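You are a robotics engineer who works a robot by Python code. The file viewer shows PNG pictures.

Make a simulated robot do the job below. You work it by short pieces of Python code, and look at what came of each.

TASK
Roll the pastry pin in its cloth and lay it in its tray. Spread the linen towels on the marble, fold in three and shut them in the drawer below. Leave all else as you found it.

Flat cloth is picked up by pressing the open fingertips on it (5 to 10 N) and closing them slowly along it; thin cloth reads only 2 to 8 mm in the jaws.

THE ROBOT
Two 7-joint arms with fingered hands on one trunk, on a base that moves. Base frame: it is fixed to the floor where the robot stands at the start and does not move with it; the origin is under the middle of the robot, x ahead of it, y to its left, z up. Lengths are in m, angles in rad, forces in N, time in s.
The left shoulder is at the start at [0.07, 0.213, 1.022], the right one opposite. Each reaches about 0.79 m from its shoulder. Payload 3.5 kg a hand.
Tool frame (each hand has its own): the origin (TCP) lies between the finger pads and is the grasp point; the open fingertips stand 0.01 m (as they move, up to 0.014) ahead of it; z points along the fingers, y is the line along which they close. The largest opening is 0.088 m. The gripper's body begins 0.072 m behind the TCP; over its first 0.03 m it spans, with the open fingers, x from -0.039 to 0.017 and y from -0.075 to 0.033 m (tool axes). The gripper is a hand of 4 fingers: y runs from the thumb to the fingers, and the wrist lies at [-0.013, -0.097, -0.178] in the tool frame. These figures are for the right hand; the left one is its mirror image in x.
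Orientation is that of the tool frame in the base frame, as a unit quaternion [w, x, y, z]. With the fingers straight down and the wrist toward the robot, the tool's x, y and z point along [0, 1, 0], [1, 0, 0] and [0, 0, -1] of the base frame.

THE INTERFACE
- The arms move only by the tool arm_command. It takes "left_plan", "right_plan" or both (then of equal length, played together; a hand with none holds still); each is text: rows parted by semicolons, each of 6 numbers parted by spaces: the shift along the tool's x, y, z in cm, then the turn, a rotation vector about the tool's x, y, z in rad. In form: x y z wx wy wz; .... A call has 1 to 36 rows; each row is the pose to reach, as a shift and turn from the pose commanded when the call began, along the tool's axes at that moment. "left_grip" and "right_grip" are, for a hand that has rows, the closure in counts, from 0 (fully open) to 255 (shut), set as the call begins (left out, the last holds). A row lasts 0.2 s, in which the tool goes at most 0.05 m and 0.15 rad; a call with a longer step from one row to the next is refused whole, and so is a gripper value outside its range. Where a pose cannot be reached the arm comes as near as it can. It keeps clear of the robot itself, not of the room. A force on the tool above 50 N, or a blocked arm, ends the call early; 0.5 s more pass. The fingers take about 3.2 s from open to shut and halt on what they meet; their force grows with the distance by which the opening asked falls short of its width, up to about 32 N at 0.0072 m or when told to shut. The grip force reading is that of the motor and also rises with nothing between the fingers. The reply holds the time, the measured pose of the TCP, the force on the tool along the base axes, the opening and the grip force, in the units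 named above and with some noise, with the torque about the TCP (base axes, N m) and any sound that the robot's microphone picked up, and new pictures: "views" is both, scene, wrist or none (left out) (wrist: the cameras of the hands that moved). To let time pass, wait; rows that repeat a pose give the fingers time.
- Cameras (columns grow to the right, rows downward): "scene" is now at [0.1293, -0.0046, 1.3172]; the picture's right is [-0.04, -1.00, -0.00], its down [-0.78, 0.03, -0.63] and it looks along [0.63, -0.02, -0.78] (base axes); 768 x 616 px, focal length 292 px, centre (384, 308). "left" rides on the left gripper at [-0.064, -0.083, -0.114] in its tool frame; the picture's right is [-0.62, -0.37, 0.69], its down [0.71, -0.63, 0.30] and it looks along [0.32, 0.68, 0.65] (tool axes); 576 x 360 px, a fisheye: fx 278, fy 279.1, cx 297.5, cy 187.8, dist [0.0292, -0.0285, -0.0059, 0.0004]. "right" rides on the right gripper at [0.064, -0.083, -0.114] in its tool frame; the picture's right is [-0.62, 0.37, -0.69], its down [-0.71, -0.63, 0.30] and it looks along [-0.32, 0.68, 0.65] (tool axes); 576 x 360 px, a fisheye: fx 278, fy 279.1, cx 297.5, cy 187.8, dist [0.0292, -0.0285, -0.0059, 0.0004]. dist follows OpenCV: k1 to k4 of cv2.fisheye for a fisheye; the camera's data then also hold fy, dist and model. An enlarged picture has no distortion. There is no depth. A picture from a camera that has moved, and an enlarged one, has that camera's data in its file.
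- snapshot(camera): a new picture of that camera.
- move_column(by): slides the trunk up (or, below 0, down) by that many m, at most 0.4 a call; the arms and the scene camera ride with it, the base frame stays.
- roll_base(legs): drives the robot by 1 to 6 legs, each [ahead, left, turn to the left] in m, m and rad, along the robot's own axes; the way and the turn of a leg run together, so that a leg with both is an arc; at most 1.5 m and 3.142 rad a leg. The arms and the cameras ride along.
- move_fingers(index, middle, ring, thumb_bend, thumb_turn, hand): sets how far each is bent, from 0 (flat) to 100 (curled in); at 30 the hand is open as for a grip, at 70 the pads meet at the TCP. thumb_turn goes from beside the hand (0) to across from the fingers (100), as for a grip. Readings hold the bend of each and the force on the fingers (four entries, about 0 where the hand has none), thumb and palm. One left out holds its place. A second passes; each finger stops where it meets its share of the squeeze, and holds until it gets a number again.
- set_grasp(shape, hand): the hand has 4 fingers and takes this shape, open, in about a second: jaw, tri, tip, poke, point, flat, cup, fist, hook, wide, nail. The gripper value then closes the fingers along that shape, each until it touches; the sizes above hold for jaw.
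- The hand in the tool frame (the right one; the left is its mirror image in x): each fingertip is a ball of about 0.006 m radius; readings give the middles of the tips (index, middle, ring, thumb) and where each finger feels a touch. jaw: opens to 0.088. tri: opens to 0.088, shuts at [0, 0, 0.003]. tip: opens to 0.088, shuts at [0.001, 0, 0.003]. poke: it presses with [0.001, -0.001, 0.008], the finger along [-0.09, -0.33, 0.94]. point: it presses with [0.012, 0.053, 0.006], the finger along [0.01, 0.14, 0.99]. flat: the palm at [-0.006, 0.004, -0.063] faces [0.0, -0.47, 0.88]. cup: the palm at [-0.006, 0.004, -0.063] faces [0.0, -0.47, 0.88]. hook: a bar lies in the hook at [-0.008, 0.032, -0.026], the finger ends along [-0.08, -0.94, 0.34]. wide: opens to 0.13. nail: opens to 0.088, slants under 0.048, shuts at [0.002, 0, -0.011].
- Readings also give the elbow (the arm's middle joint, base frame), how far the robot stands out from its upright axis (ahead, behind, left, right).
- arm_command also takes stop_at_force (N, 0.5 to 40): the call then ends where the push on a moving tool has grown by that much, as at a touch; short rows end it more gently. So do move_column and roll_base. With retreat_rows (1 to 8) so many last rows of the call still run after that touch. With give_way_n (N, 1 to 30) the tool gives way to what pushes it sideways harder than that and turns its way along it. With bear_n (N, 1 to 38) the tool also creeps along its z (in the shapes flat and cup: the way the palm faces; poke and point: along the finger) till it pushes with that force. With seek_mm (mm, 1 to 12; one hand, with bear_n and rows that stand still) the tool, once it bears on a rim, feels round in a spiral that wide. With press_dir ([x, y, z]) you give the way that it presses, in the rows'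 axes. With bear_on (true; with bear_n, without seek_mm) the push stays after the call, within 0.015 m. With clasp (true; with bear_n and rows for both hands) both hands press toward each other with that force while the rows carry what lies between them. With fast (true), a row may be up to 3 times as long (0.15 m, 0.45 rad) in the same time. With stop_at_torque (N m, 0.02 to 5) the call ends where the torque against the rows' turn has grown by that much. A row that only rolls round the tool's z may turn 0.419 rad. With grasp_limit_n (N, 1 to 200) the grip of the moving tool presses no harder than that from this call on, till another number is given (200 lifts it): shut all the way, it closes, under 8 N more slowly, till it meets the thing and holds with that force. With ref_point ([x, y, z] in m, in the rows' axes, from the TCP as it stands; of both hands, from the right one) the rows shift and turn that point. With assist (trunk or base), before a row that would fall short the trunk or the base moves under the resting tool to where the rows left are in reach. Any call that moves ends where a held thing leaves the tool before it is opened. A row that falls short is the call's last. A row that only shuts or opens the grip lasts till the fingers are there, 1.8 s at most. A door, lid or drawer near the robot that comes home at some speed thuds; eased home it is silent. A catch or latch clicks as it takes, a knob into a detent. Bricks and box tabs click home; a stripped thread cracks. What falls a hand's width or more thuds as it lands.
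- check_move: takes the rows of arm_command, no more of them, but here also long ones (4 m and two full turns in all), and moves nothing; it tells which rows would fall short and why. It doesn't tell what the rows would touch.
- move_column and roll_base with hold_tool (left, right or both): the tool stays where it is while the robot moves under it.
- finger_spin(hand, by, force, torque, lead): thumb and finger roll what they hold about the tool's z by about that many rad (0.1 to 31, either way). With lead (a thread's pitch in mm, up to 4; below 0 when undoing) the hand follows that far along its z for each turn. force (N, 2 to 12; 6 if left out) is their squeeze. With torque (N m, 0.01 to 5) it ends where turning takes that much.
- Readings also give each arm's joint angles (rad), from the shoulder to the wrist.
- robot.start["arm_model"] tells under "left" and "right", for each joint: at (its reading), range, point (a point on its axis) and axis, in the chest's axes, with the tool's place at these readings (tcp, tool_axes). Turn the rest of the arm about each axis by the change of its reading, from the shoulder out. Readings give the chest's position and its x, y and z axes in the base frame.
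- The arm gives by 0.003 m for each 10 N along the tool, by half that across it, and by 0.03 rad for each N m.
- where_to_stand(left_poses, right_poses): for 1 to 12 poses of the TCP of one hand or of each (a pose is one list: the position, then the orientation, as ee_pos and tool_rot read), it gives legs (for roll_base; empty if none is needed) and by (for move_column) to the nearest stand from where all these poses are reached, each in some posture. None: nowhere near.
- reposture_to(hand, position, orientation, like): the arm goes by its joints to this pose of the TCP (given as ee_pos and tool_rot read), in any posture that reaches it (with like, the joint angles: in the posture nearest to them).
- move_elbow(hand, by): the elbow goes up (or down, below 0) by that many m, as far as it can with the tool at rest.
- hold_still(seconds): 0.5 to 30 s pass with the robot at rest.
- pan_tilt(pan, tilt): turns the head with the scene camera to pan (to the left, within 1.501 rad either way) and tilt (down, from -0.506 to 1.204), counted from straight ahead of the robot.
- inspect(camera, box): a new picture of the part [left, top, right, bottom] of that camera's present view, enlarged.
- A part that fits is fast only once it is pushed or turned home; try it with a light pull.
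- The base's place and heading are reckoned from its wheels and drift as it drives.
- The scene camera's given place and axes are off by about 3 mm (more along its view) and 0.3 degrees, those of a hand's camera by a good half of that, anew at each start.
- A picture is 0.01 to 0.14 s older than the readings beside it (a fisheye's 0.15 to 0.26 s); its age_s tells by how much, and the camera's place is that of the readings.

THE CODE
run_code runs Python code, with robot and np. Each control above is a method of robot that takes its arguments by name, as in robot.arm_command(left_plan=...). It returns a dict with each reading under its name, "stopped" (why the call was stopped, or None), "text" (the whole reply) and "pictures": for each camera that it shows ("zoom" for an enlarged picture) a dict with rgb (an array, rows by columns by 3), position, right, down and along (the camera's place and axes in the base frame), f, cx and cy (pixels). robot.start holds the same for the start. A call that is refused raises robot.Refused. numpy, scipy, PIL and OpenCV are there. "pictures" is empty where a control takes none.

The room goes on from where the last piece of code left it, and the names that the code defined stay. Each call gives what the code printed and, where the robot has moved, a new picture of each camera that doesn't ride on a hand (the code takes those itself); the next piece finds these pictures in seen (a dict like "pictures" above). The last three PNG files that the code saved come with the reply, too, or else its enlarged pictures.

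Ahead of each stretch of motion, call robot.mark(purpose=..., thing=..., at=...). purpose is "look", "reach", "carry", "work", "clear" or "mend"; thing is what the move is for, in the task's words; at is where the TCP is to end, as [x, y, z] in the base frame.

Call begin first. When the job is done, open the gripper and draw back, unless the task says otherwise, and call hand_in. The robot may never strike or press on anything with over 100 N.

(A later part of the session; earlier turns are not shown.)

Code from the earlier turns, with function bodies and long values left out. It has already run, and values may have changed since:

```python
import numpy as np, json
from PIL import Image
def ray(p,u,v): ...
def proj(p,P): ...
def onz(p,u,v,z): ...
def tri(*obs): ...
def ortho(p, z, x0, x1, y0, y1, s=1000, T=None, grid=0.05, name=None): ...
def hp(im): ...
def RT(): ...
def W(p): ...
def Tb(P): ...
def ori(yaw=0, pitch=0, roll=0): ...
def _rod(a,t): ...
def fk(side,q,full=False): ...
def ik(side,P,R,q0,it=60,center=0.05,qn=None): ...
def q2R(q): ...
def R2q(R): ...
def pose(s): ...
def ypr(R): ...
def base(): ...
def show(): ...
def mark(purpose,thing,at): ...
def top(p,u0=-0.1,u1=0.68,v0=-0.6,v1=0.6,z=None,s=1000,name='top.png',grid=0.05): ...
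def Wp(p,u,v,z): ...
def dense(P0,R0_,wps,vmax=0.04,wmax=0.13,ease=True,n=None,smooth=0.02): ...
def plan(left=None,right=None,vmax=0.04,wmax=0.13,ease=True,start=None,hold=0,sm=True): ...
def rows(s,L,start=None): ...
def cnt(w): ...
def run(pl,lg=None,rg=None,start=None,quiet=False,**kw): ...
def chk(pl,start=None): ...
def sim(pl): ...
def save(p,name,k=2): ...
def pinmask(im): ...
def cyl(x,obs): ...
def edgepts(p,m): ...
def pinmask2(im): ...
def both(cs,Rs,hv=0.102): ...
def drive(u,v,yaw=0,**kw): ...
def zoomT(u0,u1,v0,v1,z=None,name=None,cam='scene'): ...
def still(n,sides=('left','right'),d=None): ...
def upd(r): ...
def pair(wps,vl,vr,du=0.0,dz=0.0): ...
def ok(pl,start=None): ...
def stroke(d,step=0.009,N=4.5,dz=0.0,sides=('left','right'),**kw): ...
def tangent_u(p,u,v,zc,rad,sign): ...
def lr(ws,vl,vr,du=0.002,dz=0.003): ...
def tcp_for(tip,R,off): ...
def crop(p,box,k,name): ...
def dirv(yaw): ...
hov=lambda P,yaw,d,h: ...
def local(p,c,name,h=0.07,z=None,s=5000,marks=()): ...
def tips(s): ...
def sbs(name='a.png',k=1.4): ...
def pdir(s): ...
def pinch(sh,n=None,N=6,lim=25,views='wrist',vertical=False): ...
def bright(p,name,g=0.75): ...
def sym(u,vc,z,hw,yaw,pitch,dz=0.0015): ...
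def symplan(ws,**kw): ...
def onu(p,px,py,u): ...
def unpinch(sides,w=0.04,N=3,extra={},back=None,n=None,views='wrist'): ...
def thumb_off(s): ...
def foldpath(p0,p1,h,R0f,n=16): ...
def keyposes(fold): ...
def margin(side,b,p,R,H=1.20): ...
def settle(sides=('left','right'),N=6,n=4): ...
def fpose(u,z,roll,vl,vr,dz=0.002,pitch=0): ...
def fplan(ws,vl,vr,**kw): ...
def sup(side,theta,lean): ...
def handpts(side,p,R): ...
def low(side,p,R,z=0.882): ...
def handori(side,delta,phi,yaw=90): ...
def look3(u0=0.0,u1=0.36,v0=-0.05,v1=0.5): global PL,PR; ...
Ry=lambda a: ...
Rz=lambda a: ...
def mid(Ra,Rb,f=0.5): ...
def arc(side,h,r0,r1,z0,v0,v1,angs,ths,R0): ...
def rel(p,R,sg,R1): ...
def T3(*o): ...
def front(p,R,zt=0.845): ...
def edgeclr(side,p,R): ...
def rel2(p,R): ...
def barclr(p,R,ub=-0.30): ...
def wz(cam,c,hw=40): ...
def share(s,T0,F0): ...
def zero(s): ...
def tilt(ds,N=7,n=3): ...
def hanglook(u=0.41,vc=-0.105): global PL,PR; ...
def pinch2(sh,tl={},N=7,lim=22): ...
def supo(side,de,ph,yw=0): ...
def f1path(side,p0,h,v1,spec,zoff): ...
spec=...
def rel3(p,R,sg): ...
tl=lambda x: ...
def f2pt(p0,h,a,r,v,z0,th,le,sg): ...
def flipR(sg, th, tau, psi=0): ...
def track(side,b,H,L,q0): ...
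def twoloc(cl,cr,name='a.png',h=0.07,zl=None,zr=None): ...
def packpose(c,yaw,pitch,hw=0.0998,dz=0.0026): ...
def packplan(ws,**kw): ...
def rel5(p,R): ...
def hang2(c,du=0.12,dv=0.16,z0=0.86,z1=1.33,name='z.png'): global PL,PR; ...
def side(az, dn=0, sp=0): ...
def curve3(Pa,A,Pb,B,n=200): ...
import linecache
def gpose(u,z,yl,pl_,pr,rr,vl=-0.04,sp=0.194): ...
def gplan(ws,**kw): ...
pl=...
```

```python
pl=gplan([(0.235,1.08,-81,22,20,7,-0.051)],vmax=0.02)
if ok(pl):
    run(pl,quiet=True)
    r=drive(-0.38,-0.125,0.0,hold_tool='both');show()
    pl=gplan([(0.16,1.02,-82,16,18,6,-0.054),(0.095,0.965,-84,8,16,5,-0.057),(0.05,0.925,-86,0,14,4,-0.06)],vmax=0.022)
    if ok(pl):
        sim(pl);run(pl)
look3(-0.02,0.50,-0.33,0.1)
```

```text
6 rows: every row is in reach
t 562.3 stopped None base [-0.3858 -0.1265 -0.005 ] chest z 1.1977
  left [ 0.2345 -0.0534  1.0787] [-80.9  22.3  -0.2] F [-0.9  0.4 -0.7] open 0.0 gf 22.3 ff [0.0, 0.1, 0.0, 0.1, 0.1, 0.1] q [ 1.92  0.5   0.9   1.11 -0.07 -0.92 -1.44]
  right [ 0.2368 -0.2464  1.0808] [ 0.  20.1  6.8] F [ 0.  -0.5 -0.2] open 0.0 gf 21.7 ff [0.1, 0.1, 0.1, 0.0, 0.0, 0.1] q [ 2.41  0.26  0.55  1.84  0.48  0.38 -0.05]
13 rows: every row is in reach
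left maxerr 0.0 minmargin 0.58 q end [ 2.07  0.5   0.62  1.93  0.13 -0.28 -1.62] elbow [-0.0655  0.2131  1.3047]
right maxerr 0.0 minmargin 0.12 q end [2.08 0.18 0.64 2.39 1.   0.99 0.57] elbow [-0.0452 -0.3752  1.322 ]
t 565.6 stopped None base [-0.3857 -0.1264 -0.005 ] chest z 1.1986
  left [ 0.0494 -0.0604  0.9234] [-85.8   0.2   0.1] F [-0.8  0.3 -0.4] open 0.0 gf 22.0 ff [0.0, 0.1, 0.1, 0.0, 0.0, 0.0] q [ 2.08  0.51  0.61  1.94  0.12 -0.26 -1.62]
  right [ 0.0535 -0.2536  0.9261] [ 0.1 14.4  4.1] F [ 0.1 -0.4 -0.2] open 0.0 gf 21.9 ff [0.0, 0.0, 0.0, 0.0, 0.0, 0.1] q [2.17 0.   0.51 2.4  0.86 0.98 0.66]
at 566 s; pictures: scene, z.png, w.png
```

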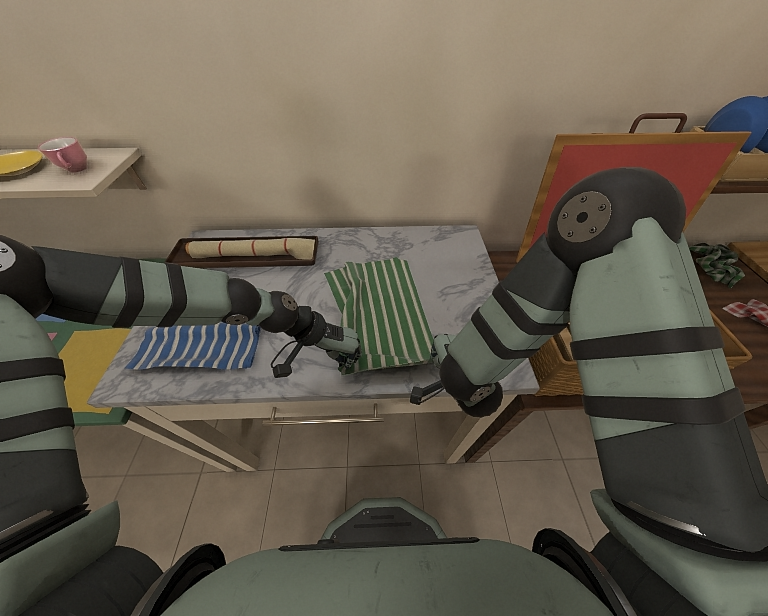

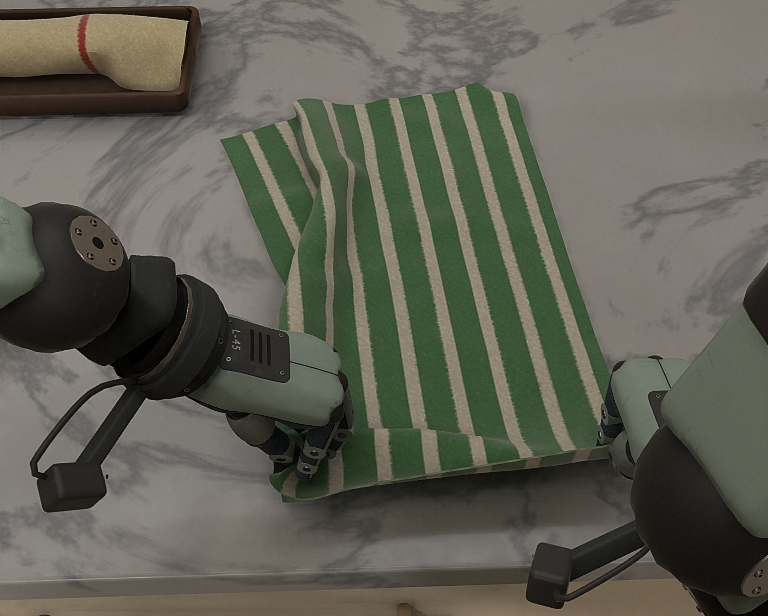

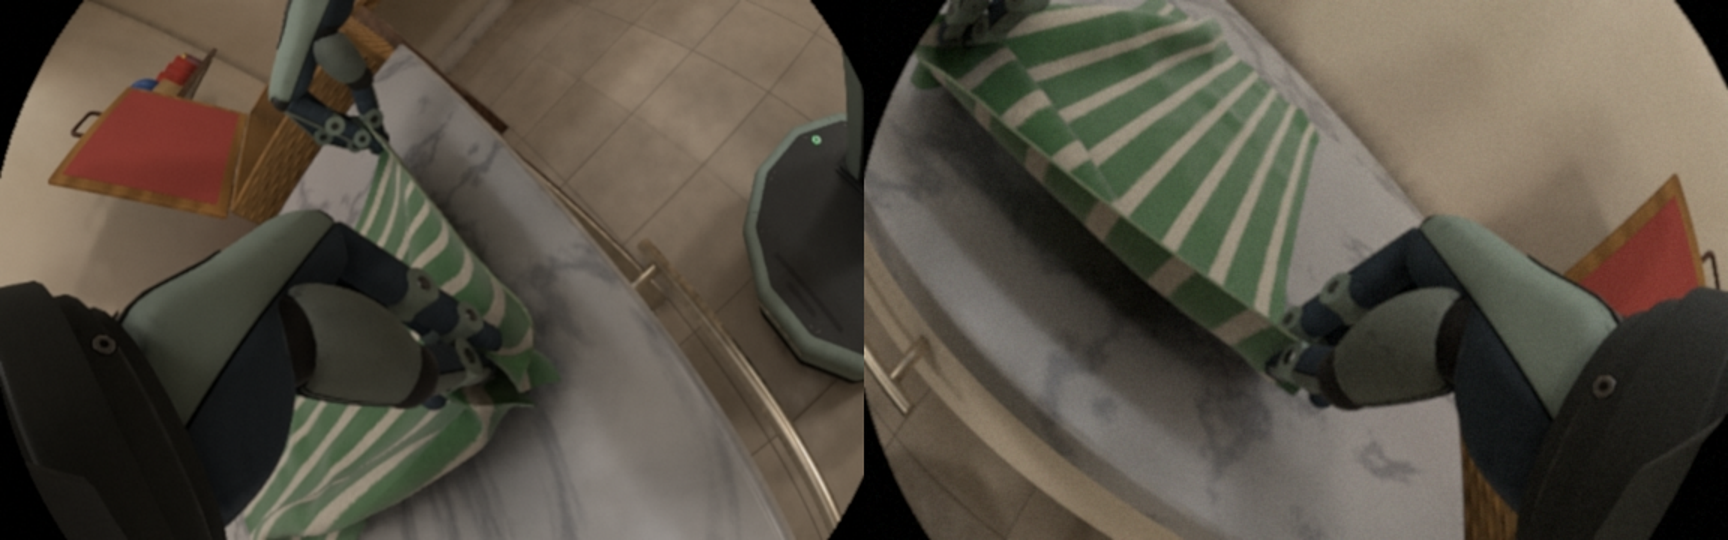

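```python
a=robot.inspect(camera='left',box=[160,170,390,359])['pictures']['zoom'];Image.fromarray(a['rgb']).save('a.png')
b=robot.inspect(camera='right',box=[20,0,130,110])['pictures']['zoom'];Image.fromarray(b['rgb']).save('b.png')
Z=zoomT(-0.02,0.50,-0.33,0.1);top(Z,0.0,0.48,-0.32,0.08,z=0.882,s=2000,name='c.png',grid=0.02);
```

```text
at 566 s; pictures: a.png, b.png, c.png
```

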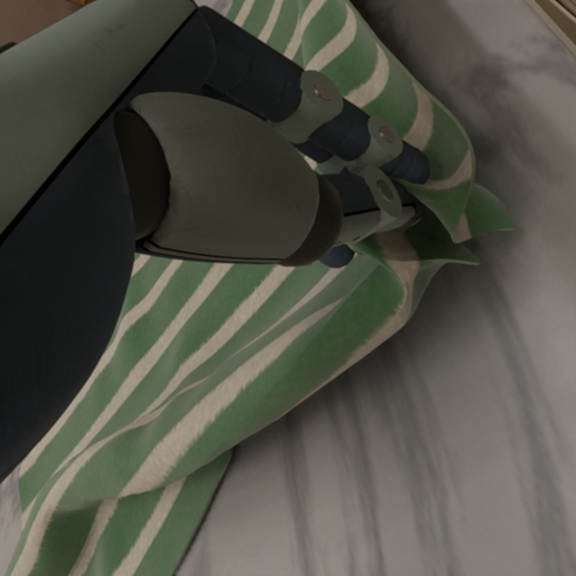

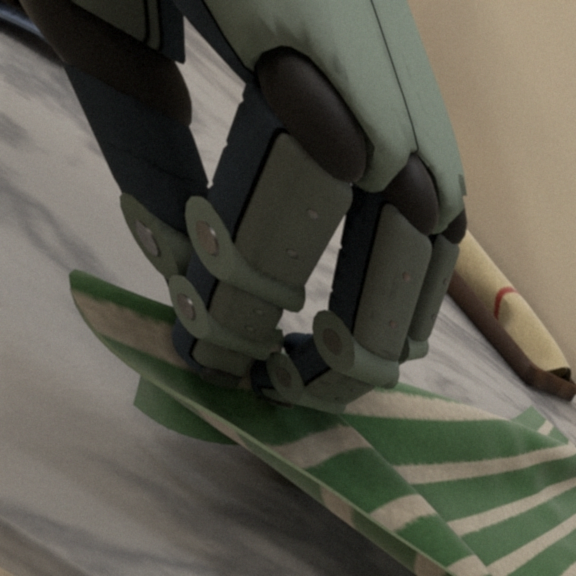

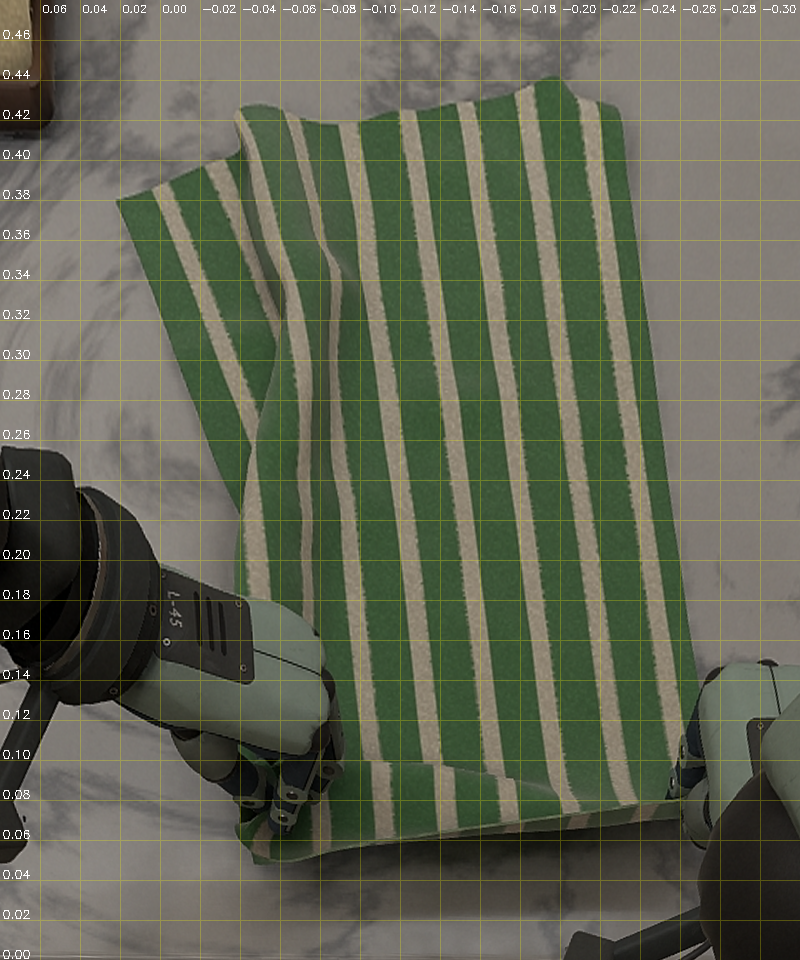

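```python
pl=gplan([(0.085,0.975,-88,-8,14,4,-0.052,0.19),(0.15,1.05,-92,-14,14,4,-0.035,0.188),(0.22,1.115,-95,-16,14,4,-0.012,0.188)],vmax=0.03)
if ok(pl):
    sim(pl);mark('mend','green linen towel',pl['left'][-1][0]);run(pl)
    look3(0.1,0.50,-0.30,0.12)
```

```text
11 rows: every row is in reach
left maxerr 0.0 minmargin 0.46 q end [ 2.15  0.06  0.47  0.81  0.28 -1.34 -1.71] elbow [-0.0498  0.0888  1.3376]
right maxerr 0.0 minmargin 0.14 q end [ 2.28  0.31  1.    1.69  0.91  0.23 -0.18] elbow [-0.0837 -0.407   1.3748]
t 568.8 stopped None base [-0.3857 -0.1264 -0.005 ] chest z 1.1981
  left [ 0.2208 -0.0131  1.1131] [-95.3 -16.3  -0.3] F [-0.5  0.1 -0.8] open 0.0 gf 21.5 ff [0.0, 0.0, 0.0, 0.0, 0.1, 0.0] q [ 2.16  0.06  0.47  0.83  0.25 -1.34 -1.69]
  right [ 0.2239 -0.2011  1.1159] [ 0.1 13.8  4.1] F [ 0.1  0.4 -0.3] open 0.0 gf 21.8 ff [0.0, 0.0, 0.1, 0.0, 0.0, 0.0] q [2.48 0.14 0.67 1.73 0.62 0.11 0.01]
at 569 s; pictures: scene, z.png, w.png
```

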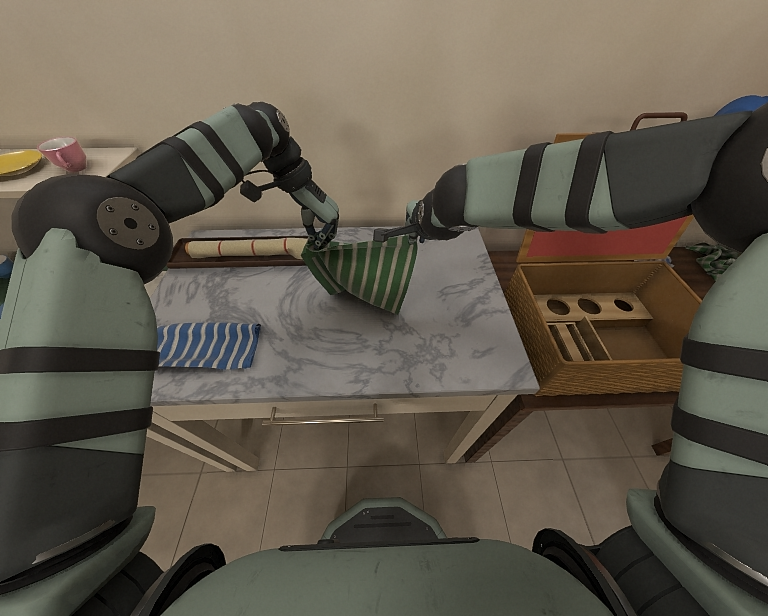

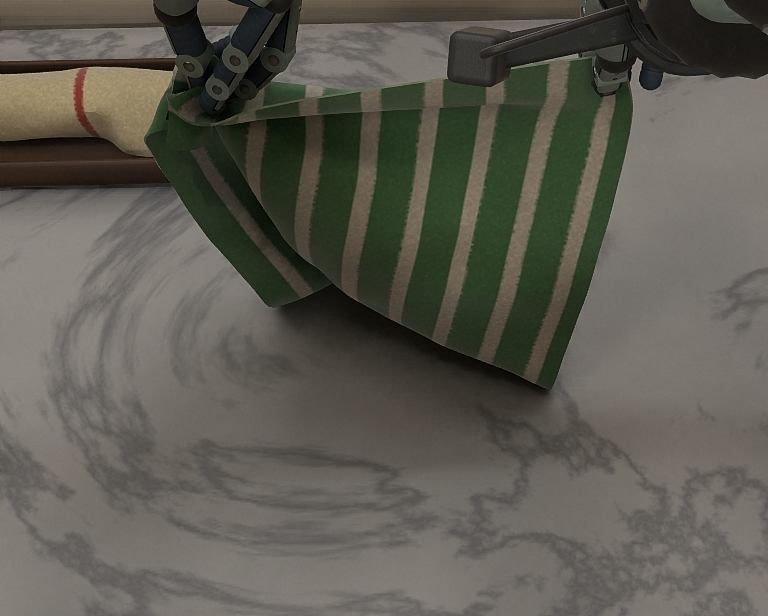

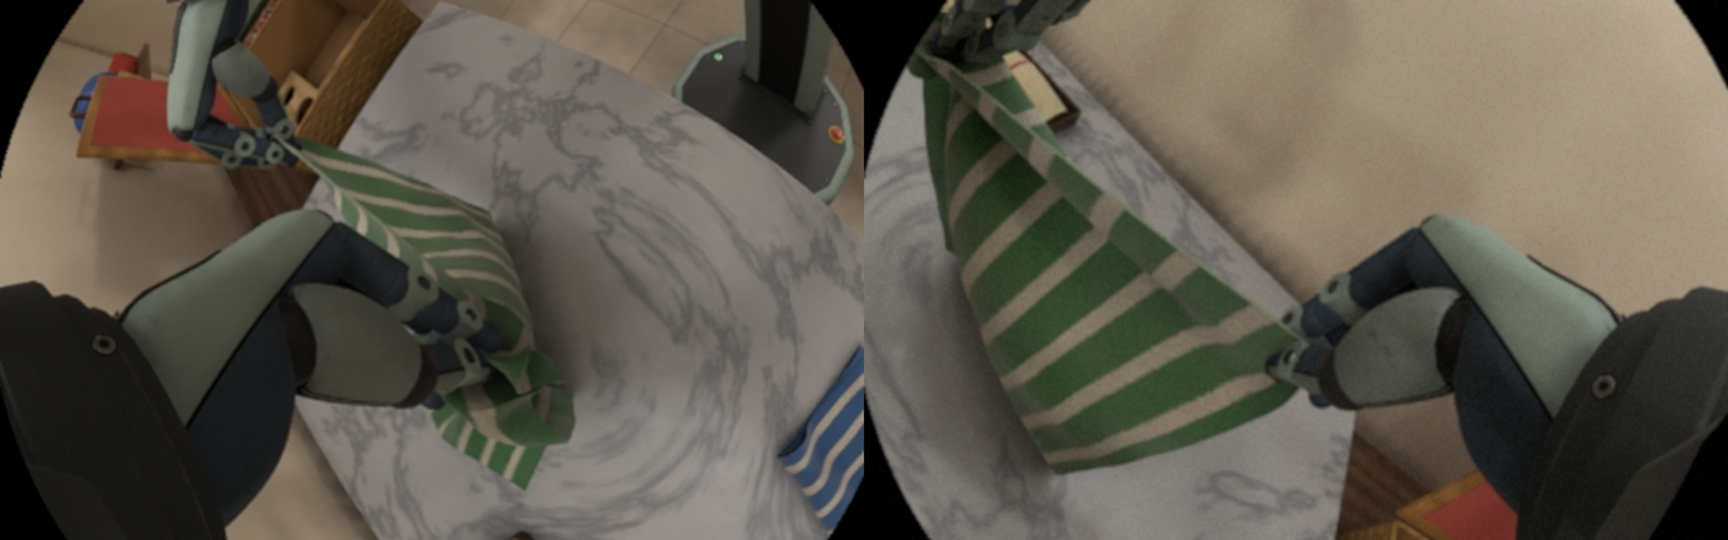

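```python
pl=gplan([(0.205,1.09,-96,-16,14,4,-0.065,0.188),(0.165,1.04,-98,-16,14,4,-0.105,0.188),(0.11,0.98,-98,-15,14,4,-0.118,0.188),(0.06,0.93,-96,-14,13,4,-0.118,0.188)],vmax=0.022)
if ok(pl):
    sim(pl);mark('mend','green linen towel',pl['left'][-1][0]);run(pl)
    look3(-0.02,0.50,-0.36,0.08)
```

```text
15 rows: every row is in reach
left maxerr 0.0 minmargin 0.41 q end [ 2.05  0.18  0.78  1.73  0.39 -0.41 -1.58] elbow [-0.0402  0.1169  1.3153]
right maxerr 0.0 minmargin 0.12 q end [ 1.98  0.78  0.78  2.39  0.78  0.99 -0.23] elbow [-0.099  -0.5341  1.2697]
t 572.3 stopped None base [-0.3857 -0.1264 -0.005 ] chest z 1.1984
  left [ 0.0604 -0.1184  0.9285] [-95.7 -14.3   0.1] F [-0.5  0.5 -0.4] open 0.0 gf 21.8 ff [0.0, 0.0, 0.0, 0.0, 0.0, 0.0] q [ 2.1   0.13  0.69  1.74  0.28 -0.41 -1.52]
  right [ 0.0621 -0.3058  0.9316] [-0.4 12.9  4.1] F [ 0.1  0.  -0.1] open 0.0 gf 21.7 ff [0.0, 0.0, 0.0, 0.0, 0.1, 0.0] q [ 2.23  0.42  0.38  2.4   0.45  0.97 -0.04]
at 572 s; pictures: scene, z.png, w.png
```

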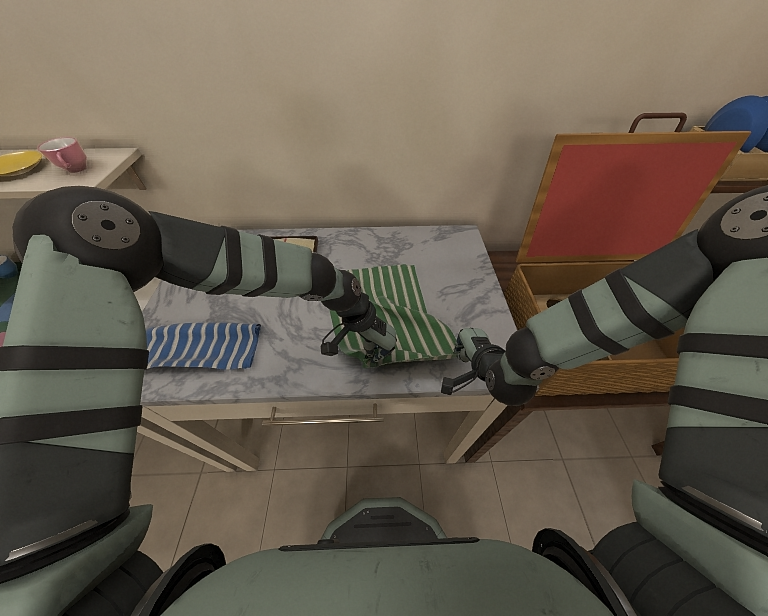

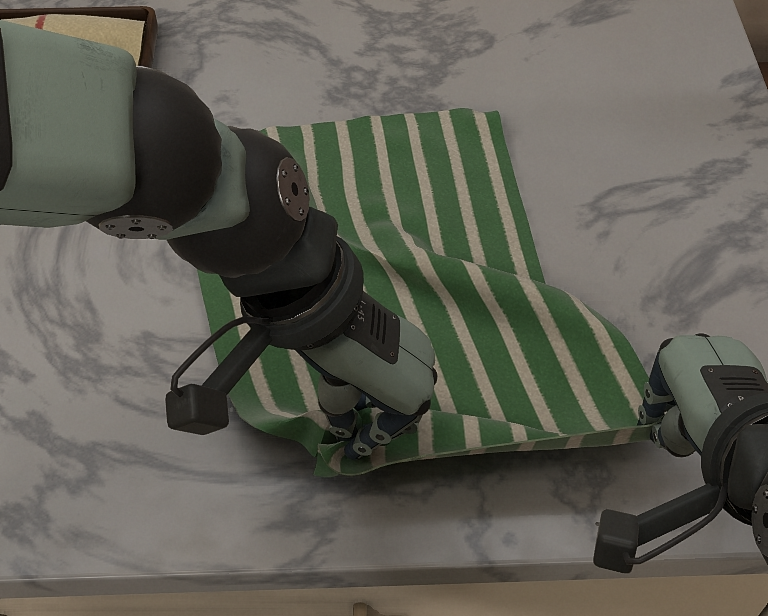

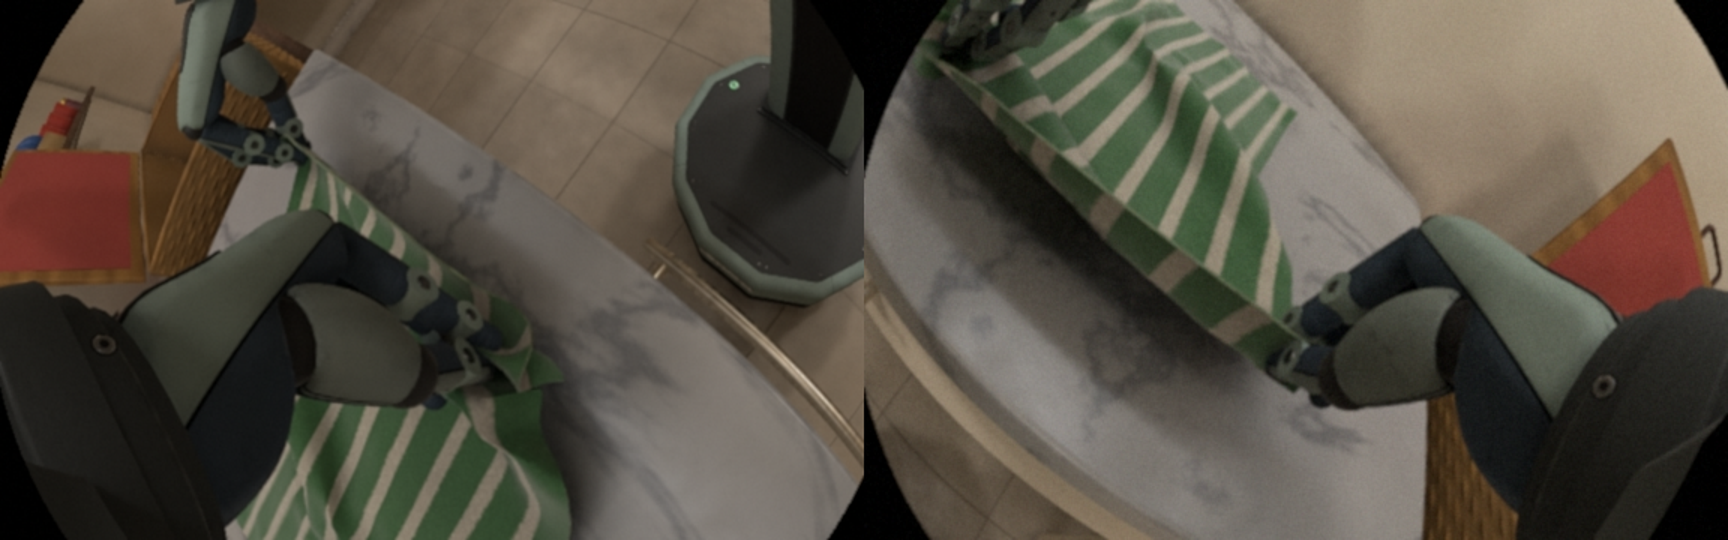

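```python
pl=gplan([(0.04,0.925,-94,-15,12,4,-0.075,0.188),(0.022,0.921,-92,-16,11,4,-0.03,0.188)],vmax=0.016)
if ok(pl):
    sim(pl);mark('work','green linen towel',pl['left'][-1][0]);run(pl)
    look3(-0.02,0.46,-0.32,0.1)
```

```text
8 rows: every row is in reach
left maxerr 0.0 minmargin 0.51 q end [ 2.14  0.41  0.66  2.    0.41 -0.27 -1.64] elbow [-0.0651  0.1857  1.3287]
right maxerr 0.0 minmargin 0.09 q end [ 2.11 -0.1   0.69  2.41  1.13  0.86  0.92] elbow [-0.0504 -0.295   1.3285]
t 574.8 stopped None base [-0.3857 -0.1264 -0.005 ] chest z 1.1978
  left [ 0.0221 -0.0296  0.9184] [-92.4 -15.7   0. ] F [-0.5  0.5 -0.4] open 0.0 gf 22.2 ff [0.0, 0.1, 0.0, 0.1, 0.0, 0.0] q [ 2.2   0.35  0.56  2.02  0.29 -0.28 -1.61]
  right [ 0.0253 -0.2172  0.9222] [ 0.2 11.1  3.8] F [ 0.  -0.5 -0.1] open 0.0 gf 21.1 ff [0.0, 0.0, 0.0, 0.0, 0.0, 0.0] q [ 2.17 -0.19  0.63  2.42  1.04  0.85  0.96]
at 575 s; pictures: scene, z.png, w.png
```

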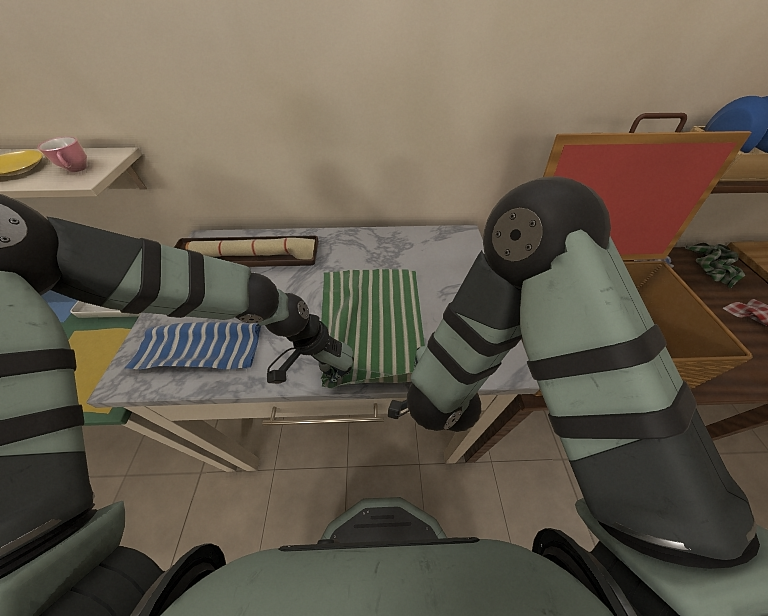

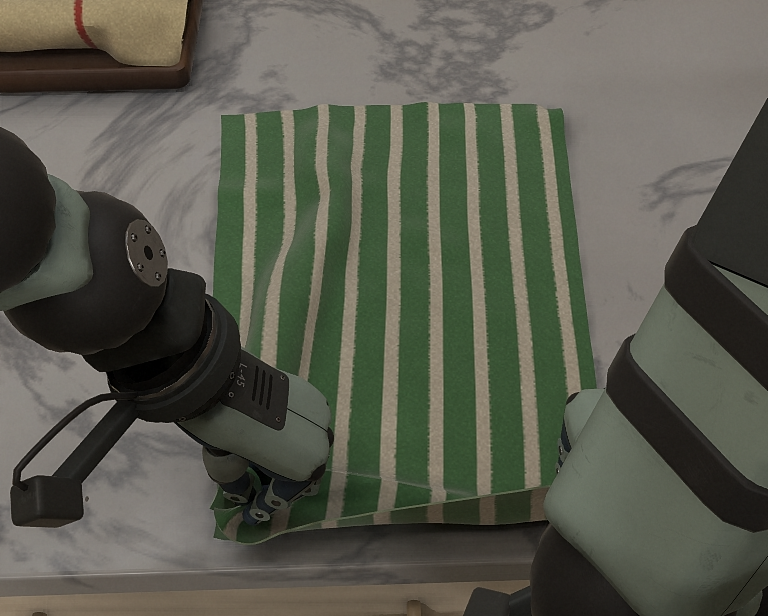

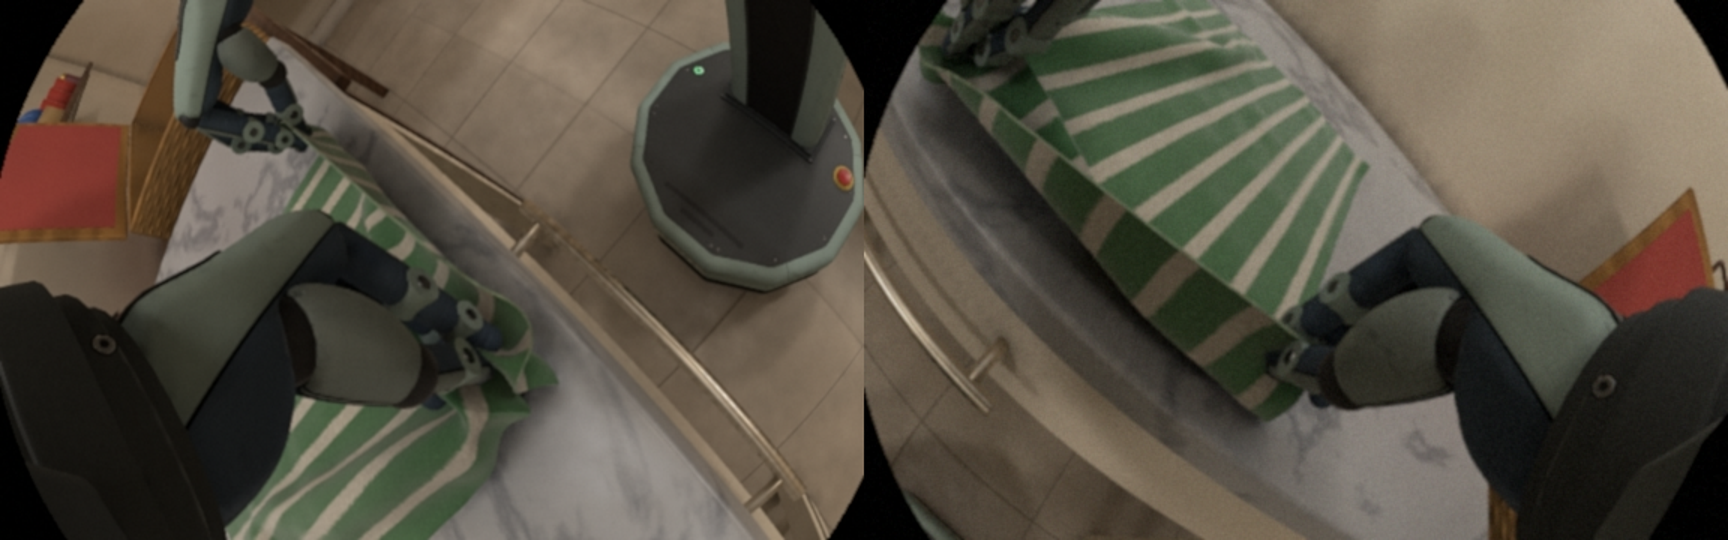

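```python
Z=zoomT(-0.02,0.46,-0.32,0.1)
for px in [(221,115),(562,108),(213,300),(595,390)]: print(Wp(Z,*px,0.88).round(3))
pl=plan(left=[([0.022,-0.027,0.903],ori(-90,-13)),([0.022,-0.038,0.893],ori(-88,-5)),([0.022,-0.043,0.8885],ori(-88,2))],
        right=[([0.017,-0.215,0.911],ori(0,10,3)),([0.012,-0.228,0.903],ori(0,9,2)),([0.011,-0.234,0.899],ori(0,9,2))],vmax=0.008,wmax=0.08)
if ok(pl):
    sim(pl);mark('work','green linen towel',pl['left'][-1][0]);run(pl)
    look3(-0.02,0.46,-0.32,0.1)
```

```text
[0.384 0.024 0.88 ]
[ 0.381 -0.252  0.88 ]
[0.199 0.013 0.88 ]
[ 0.116 -0.245  0.88 ]
7 rows: every row is in reach
left maxerr 0.0 minmargin 0.51 q end [ 2.    0.58  0.57  1.99  0.08 -0.22 -1.76] elbow [-0.0683  0.2338  1.2801]
right maxerr 0.0 minmargin 0.1 q end [ 2.04 -0.12  0.63  2.42  1.15  0.9   0.95] elbow [-0.0423 -0.2895  1.3079]
t 576.5 stopped None base [-0.3857 -0.1264 -0.005 ] chest z 1.1968
  left [ 0.022  -0.0433  0.8907] [-87.7   2.3   0.3] F [-0.9  0.6  3.2] open 0.0 gf 21.9 ff [0.1, 0.0, 0.1, 0.0, 0.1, 0.1] q [ 2.02  0.57  0.53  2.01  0.05 -0.21 -1.75]
  right [ 0.0114 -0.2341  0.8996] [0.3 9.  2.1] F [0.2 0.4 0.2] open 0.0 gf 22.1 ff [0.0, 0.0, 0.1, 0.0, 0.1, 0.0] q [ 2.06 -0.15  0.61  2.43  1.12  0.9   0.97]
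at 577 s; pictures: scene, z.png, w.png
```

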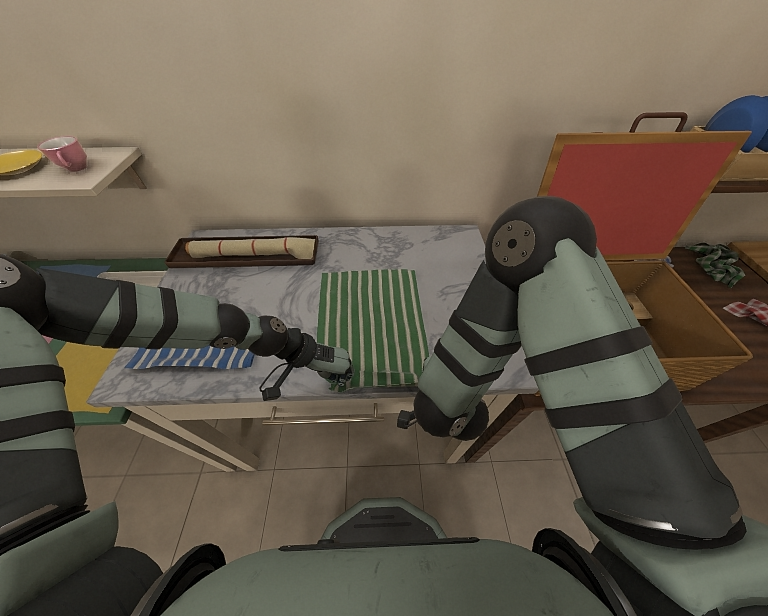

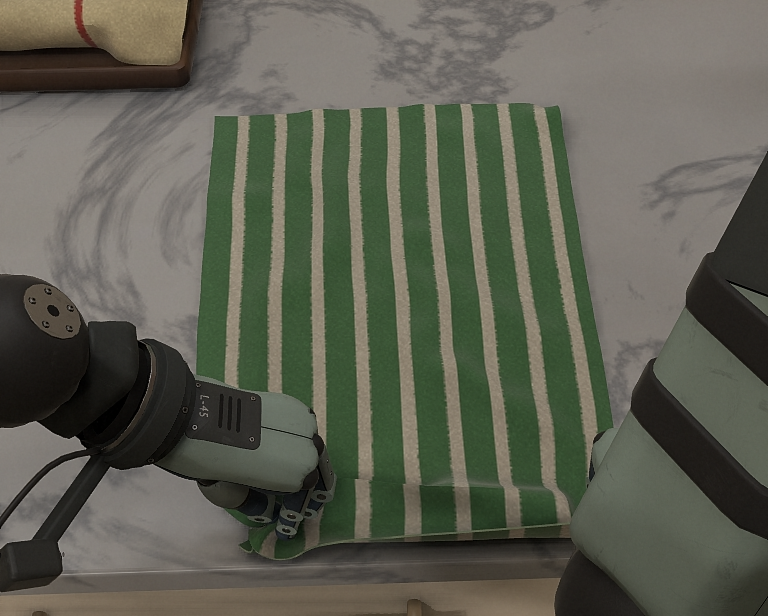

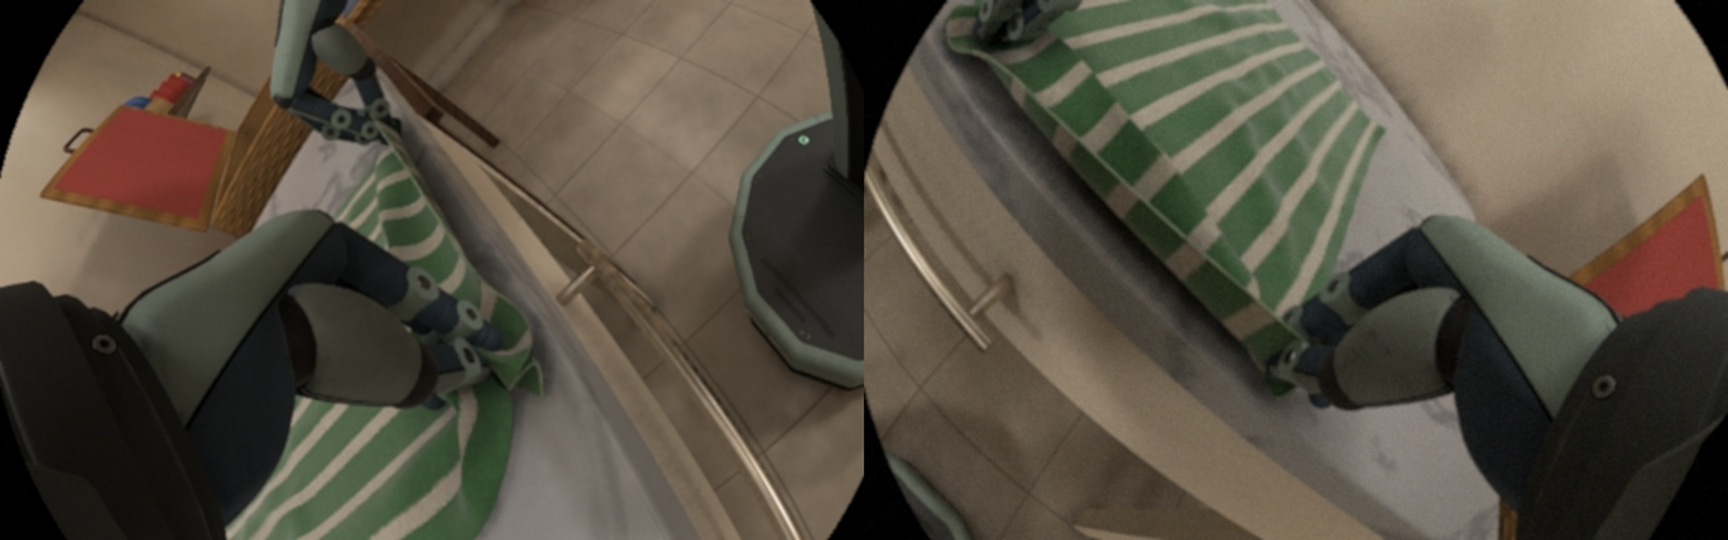

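```python
p,R=pose('left');y=R[:,1].copy();y[2]=0;y/=np.linalg.norm(y)
mark('clear','green linen towel',p-0.024*y+[0,0,0.04])
run({'left':[(p-y*0.024*(i+1)/9+[-0.0005*i,0,0],R) for i in range(9)]},lg=0.04,bear_n=3.5)
pL,RL=pose('left');pR,RR=pose('right')
Lr=[(pR+np.array([-0.0025*i,0,0.0008*i]),RR) for i in range(1,7)]+[(pR+np.array(d),RR) for d in([-0.017,0,0.012],[-0.017,0,0.026],[-0.014,0,0.042],[-0.012,0,0.048])]
Ll=[(pL+np.array([0,0,z]),RL) for z in(0,0,0,0.002,0.006,0.012,0.022,0.034,0.046,0.05)]
pl={'left':Ll,'right':Lr}
if ok(pl): run(pl,rg=0.034)
look3(-0.04,0.46,-0.32,0.1)
```

```text
t 578.7 stopped None base [-0.3857 -0.1264 -0.005 ] chest z 1.1969
  left [ 0.0174 -0.0208  0.8863] [-87.7   2.3   0.3] F [-0.9 -1.   5.1] open 0.0264 gf 1.9 ff [0.0, 0.0, 0.1, 0.0, 0.0, 0.1] q [ 2.04  0.63  0.48  2.02  0.04 -0.23 -1.81]
  right [ 0.0111 -0.2344  0.8998] [0.3 9.  2.2] F [ 0.1 -0.1  0.1] open 0.0 gf 22.0 ff [0.0, 0.0, 0.0, 0.0, 0.0, 0.0] q [ 2.06 -0.15  0.61  2.43  1.12  0.9   0.97]
  off left [ 0.0004 -0.0014 -0.0044]
10 rows: right hand would fall short: row 8, 9, 10 (row 8: joint 4 at its end (1 is at the shoulder); short by 0.008 m and 0.0 rad; the last pose is in reach with the trunk moved by 0.05 m; with assist the robot looks for a place from which the rows are in reach)
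at 579 s; pictures: scene, z.png, w.png
```

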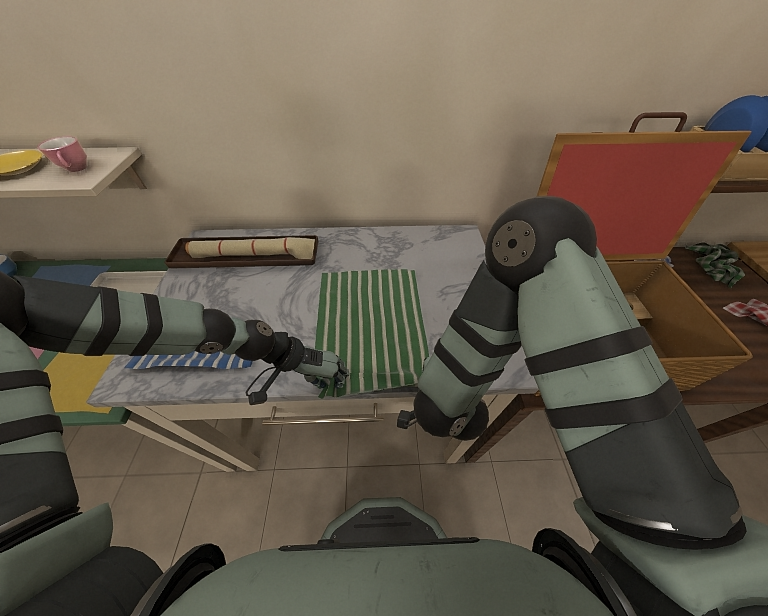

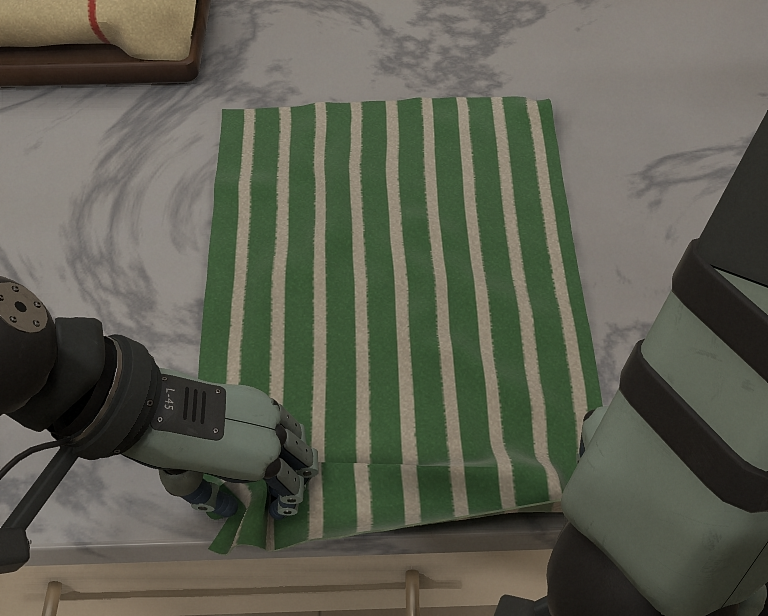

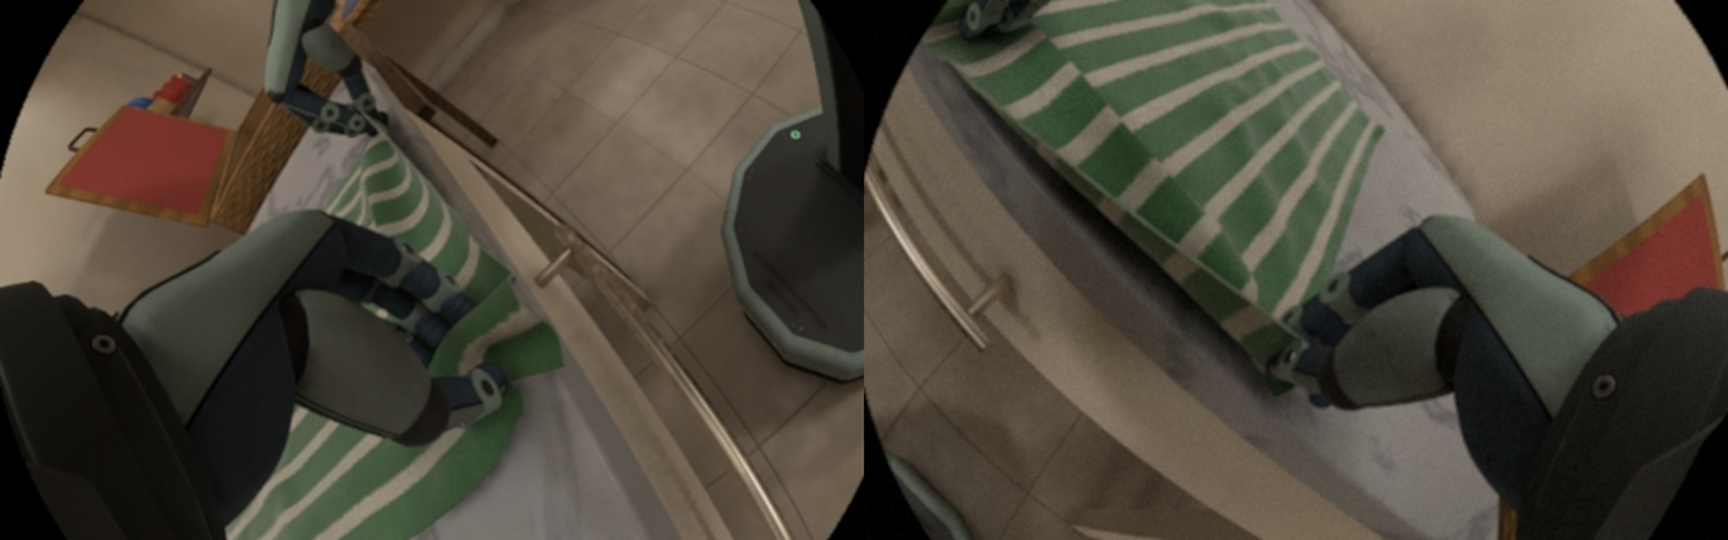

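```python
Lr=[(pR+np.array([-0.002*i,0,0.0008*i]),ori(0,9-i*0.8,2)) for i in range(1,6)]+[(pR+np.array(d),ori(yw,pt,1)) for d,yw,pt in(([-0.011,-0.008,0.008],1,4),([-0.011,-0.024,0.016],4,2),([-0.008,-0.04,0.028],9,1),([-0.003,-0.048,0.042],15,0),([0.002,-0.05,0.05],20,0))]
pl={'left':Ll,'right':Lr}
if ok(pl): run(pl,rg=0.03)
look3(-0.04,0.46,-0.32,0.1)
```

```text
10 rows: every row is in reach
t 581.3 stopped None base [-0.3858 -0.1265 -0.005 ] chest z 1.1982
  left [ 0.0179 -0.0203  0.9338] [-87.6   2.2   0.1] F [-0.7  0.3 -0.5] open 0.0393 gf 0.0 ff [0.0, 0.0, 0.1, 0.1, 0.1, 0.0] q [ 2.19  0.65  0.48  2.08  0.09 -0.3  -1.74]
  right [ 0.0127 -0.2842  0.9493] [19.8 -0.3  1.1] F [-0.2  0.  -0.2] open 0.0311 gf 0.1 ff [0.0, 0.0, 0.0, 0.1, 0.1, 0.0] q [ 2.29  0.72  0.6   2.47  0.59  0.55 -0.51]
at 581 s; pictures: scene, z.png, w.png
```

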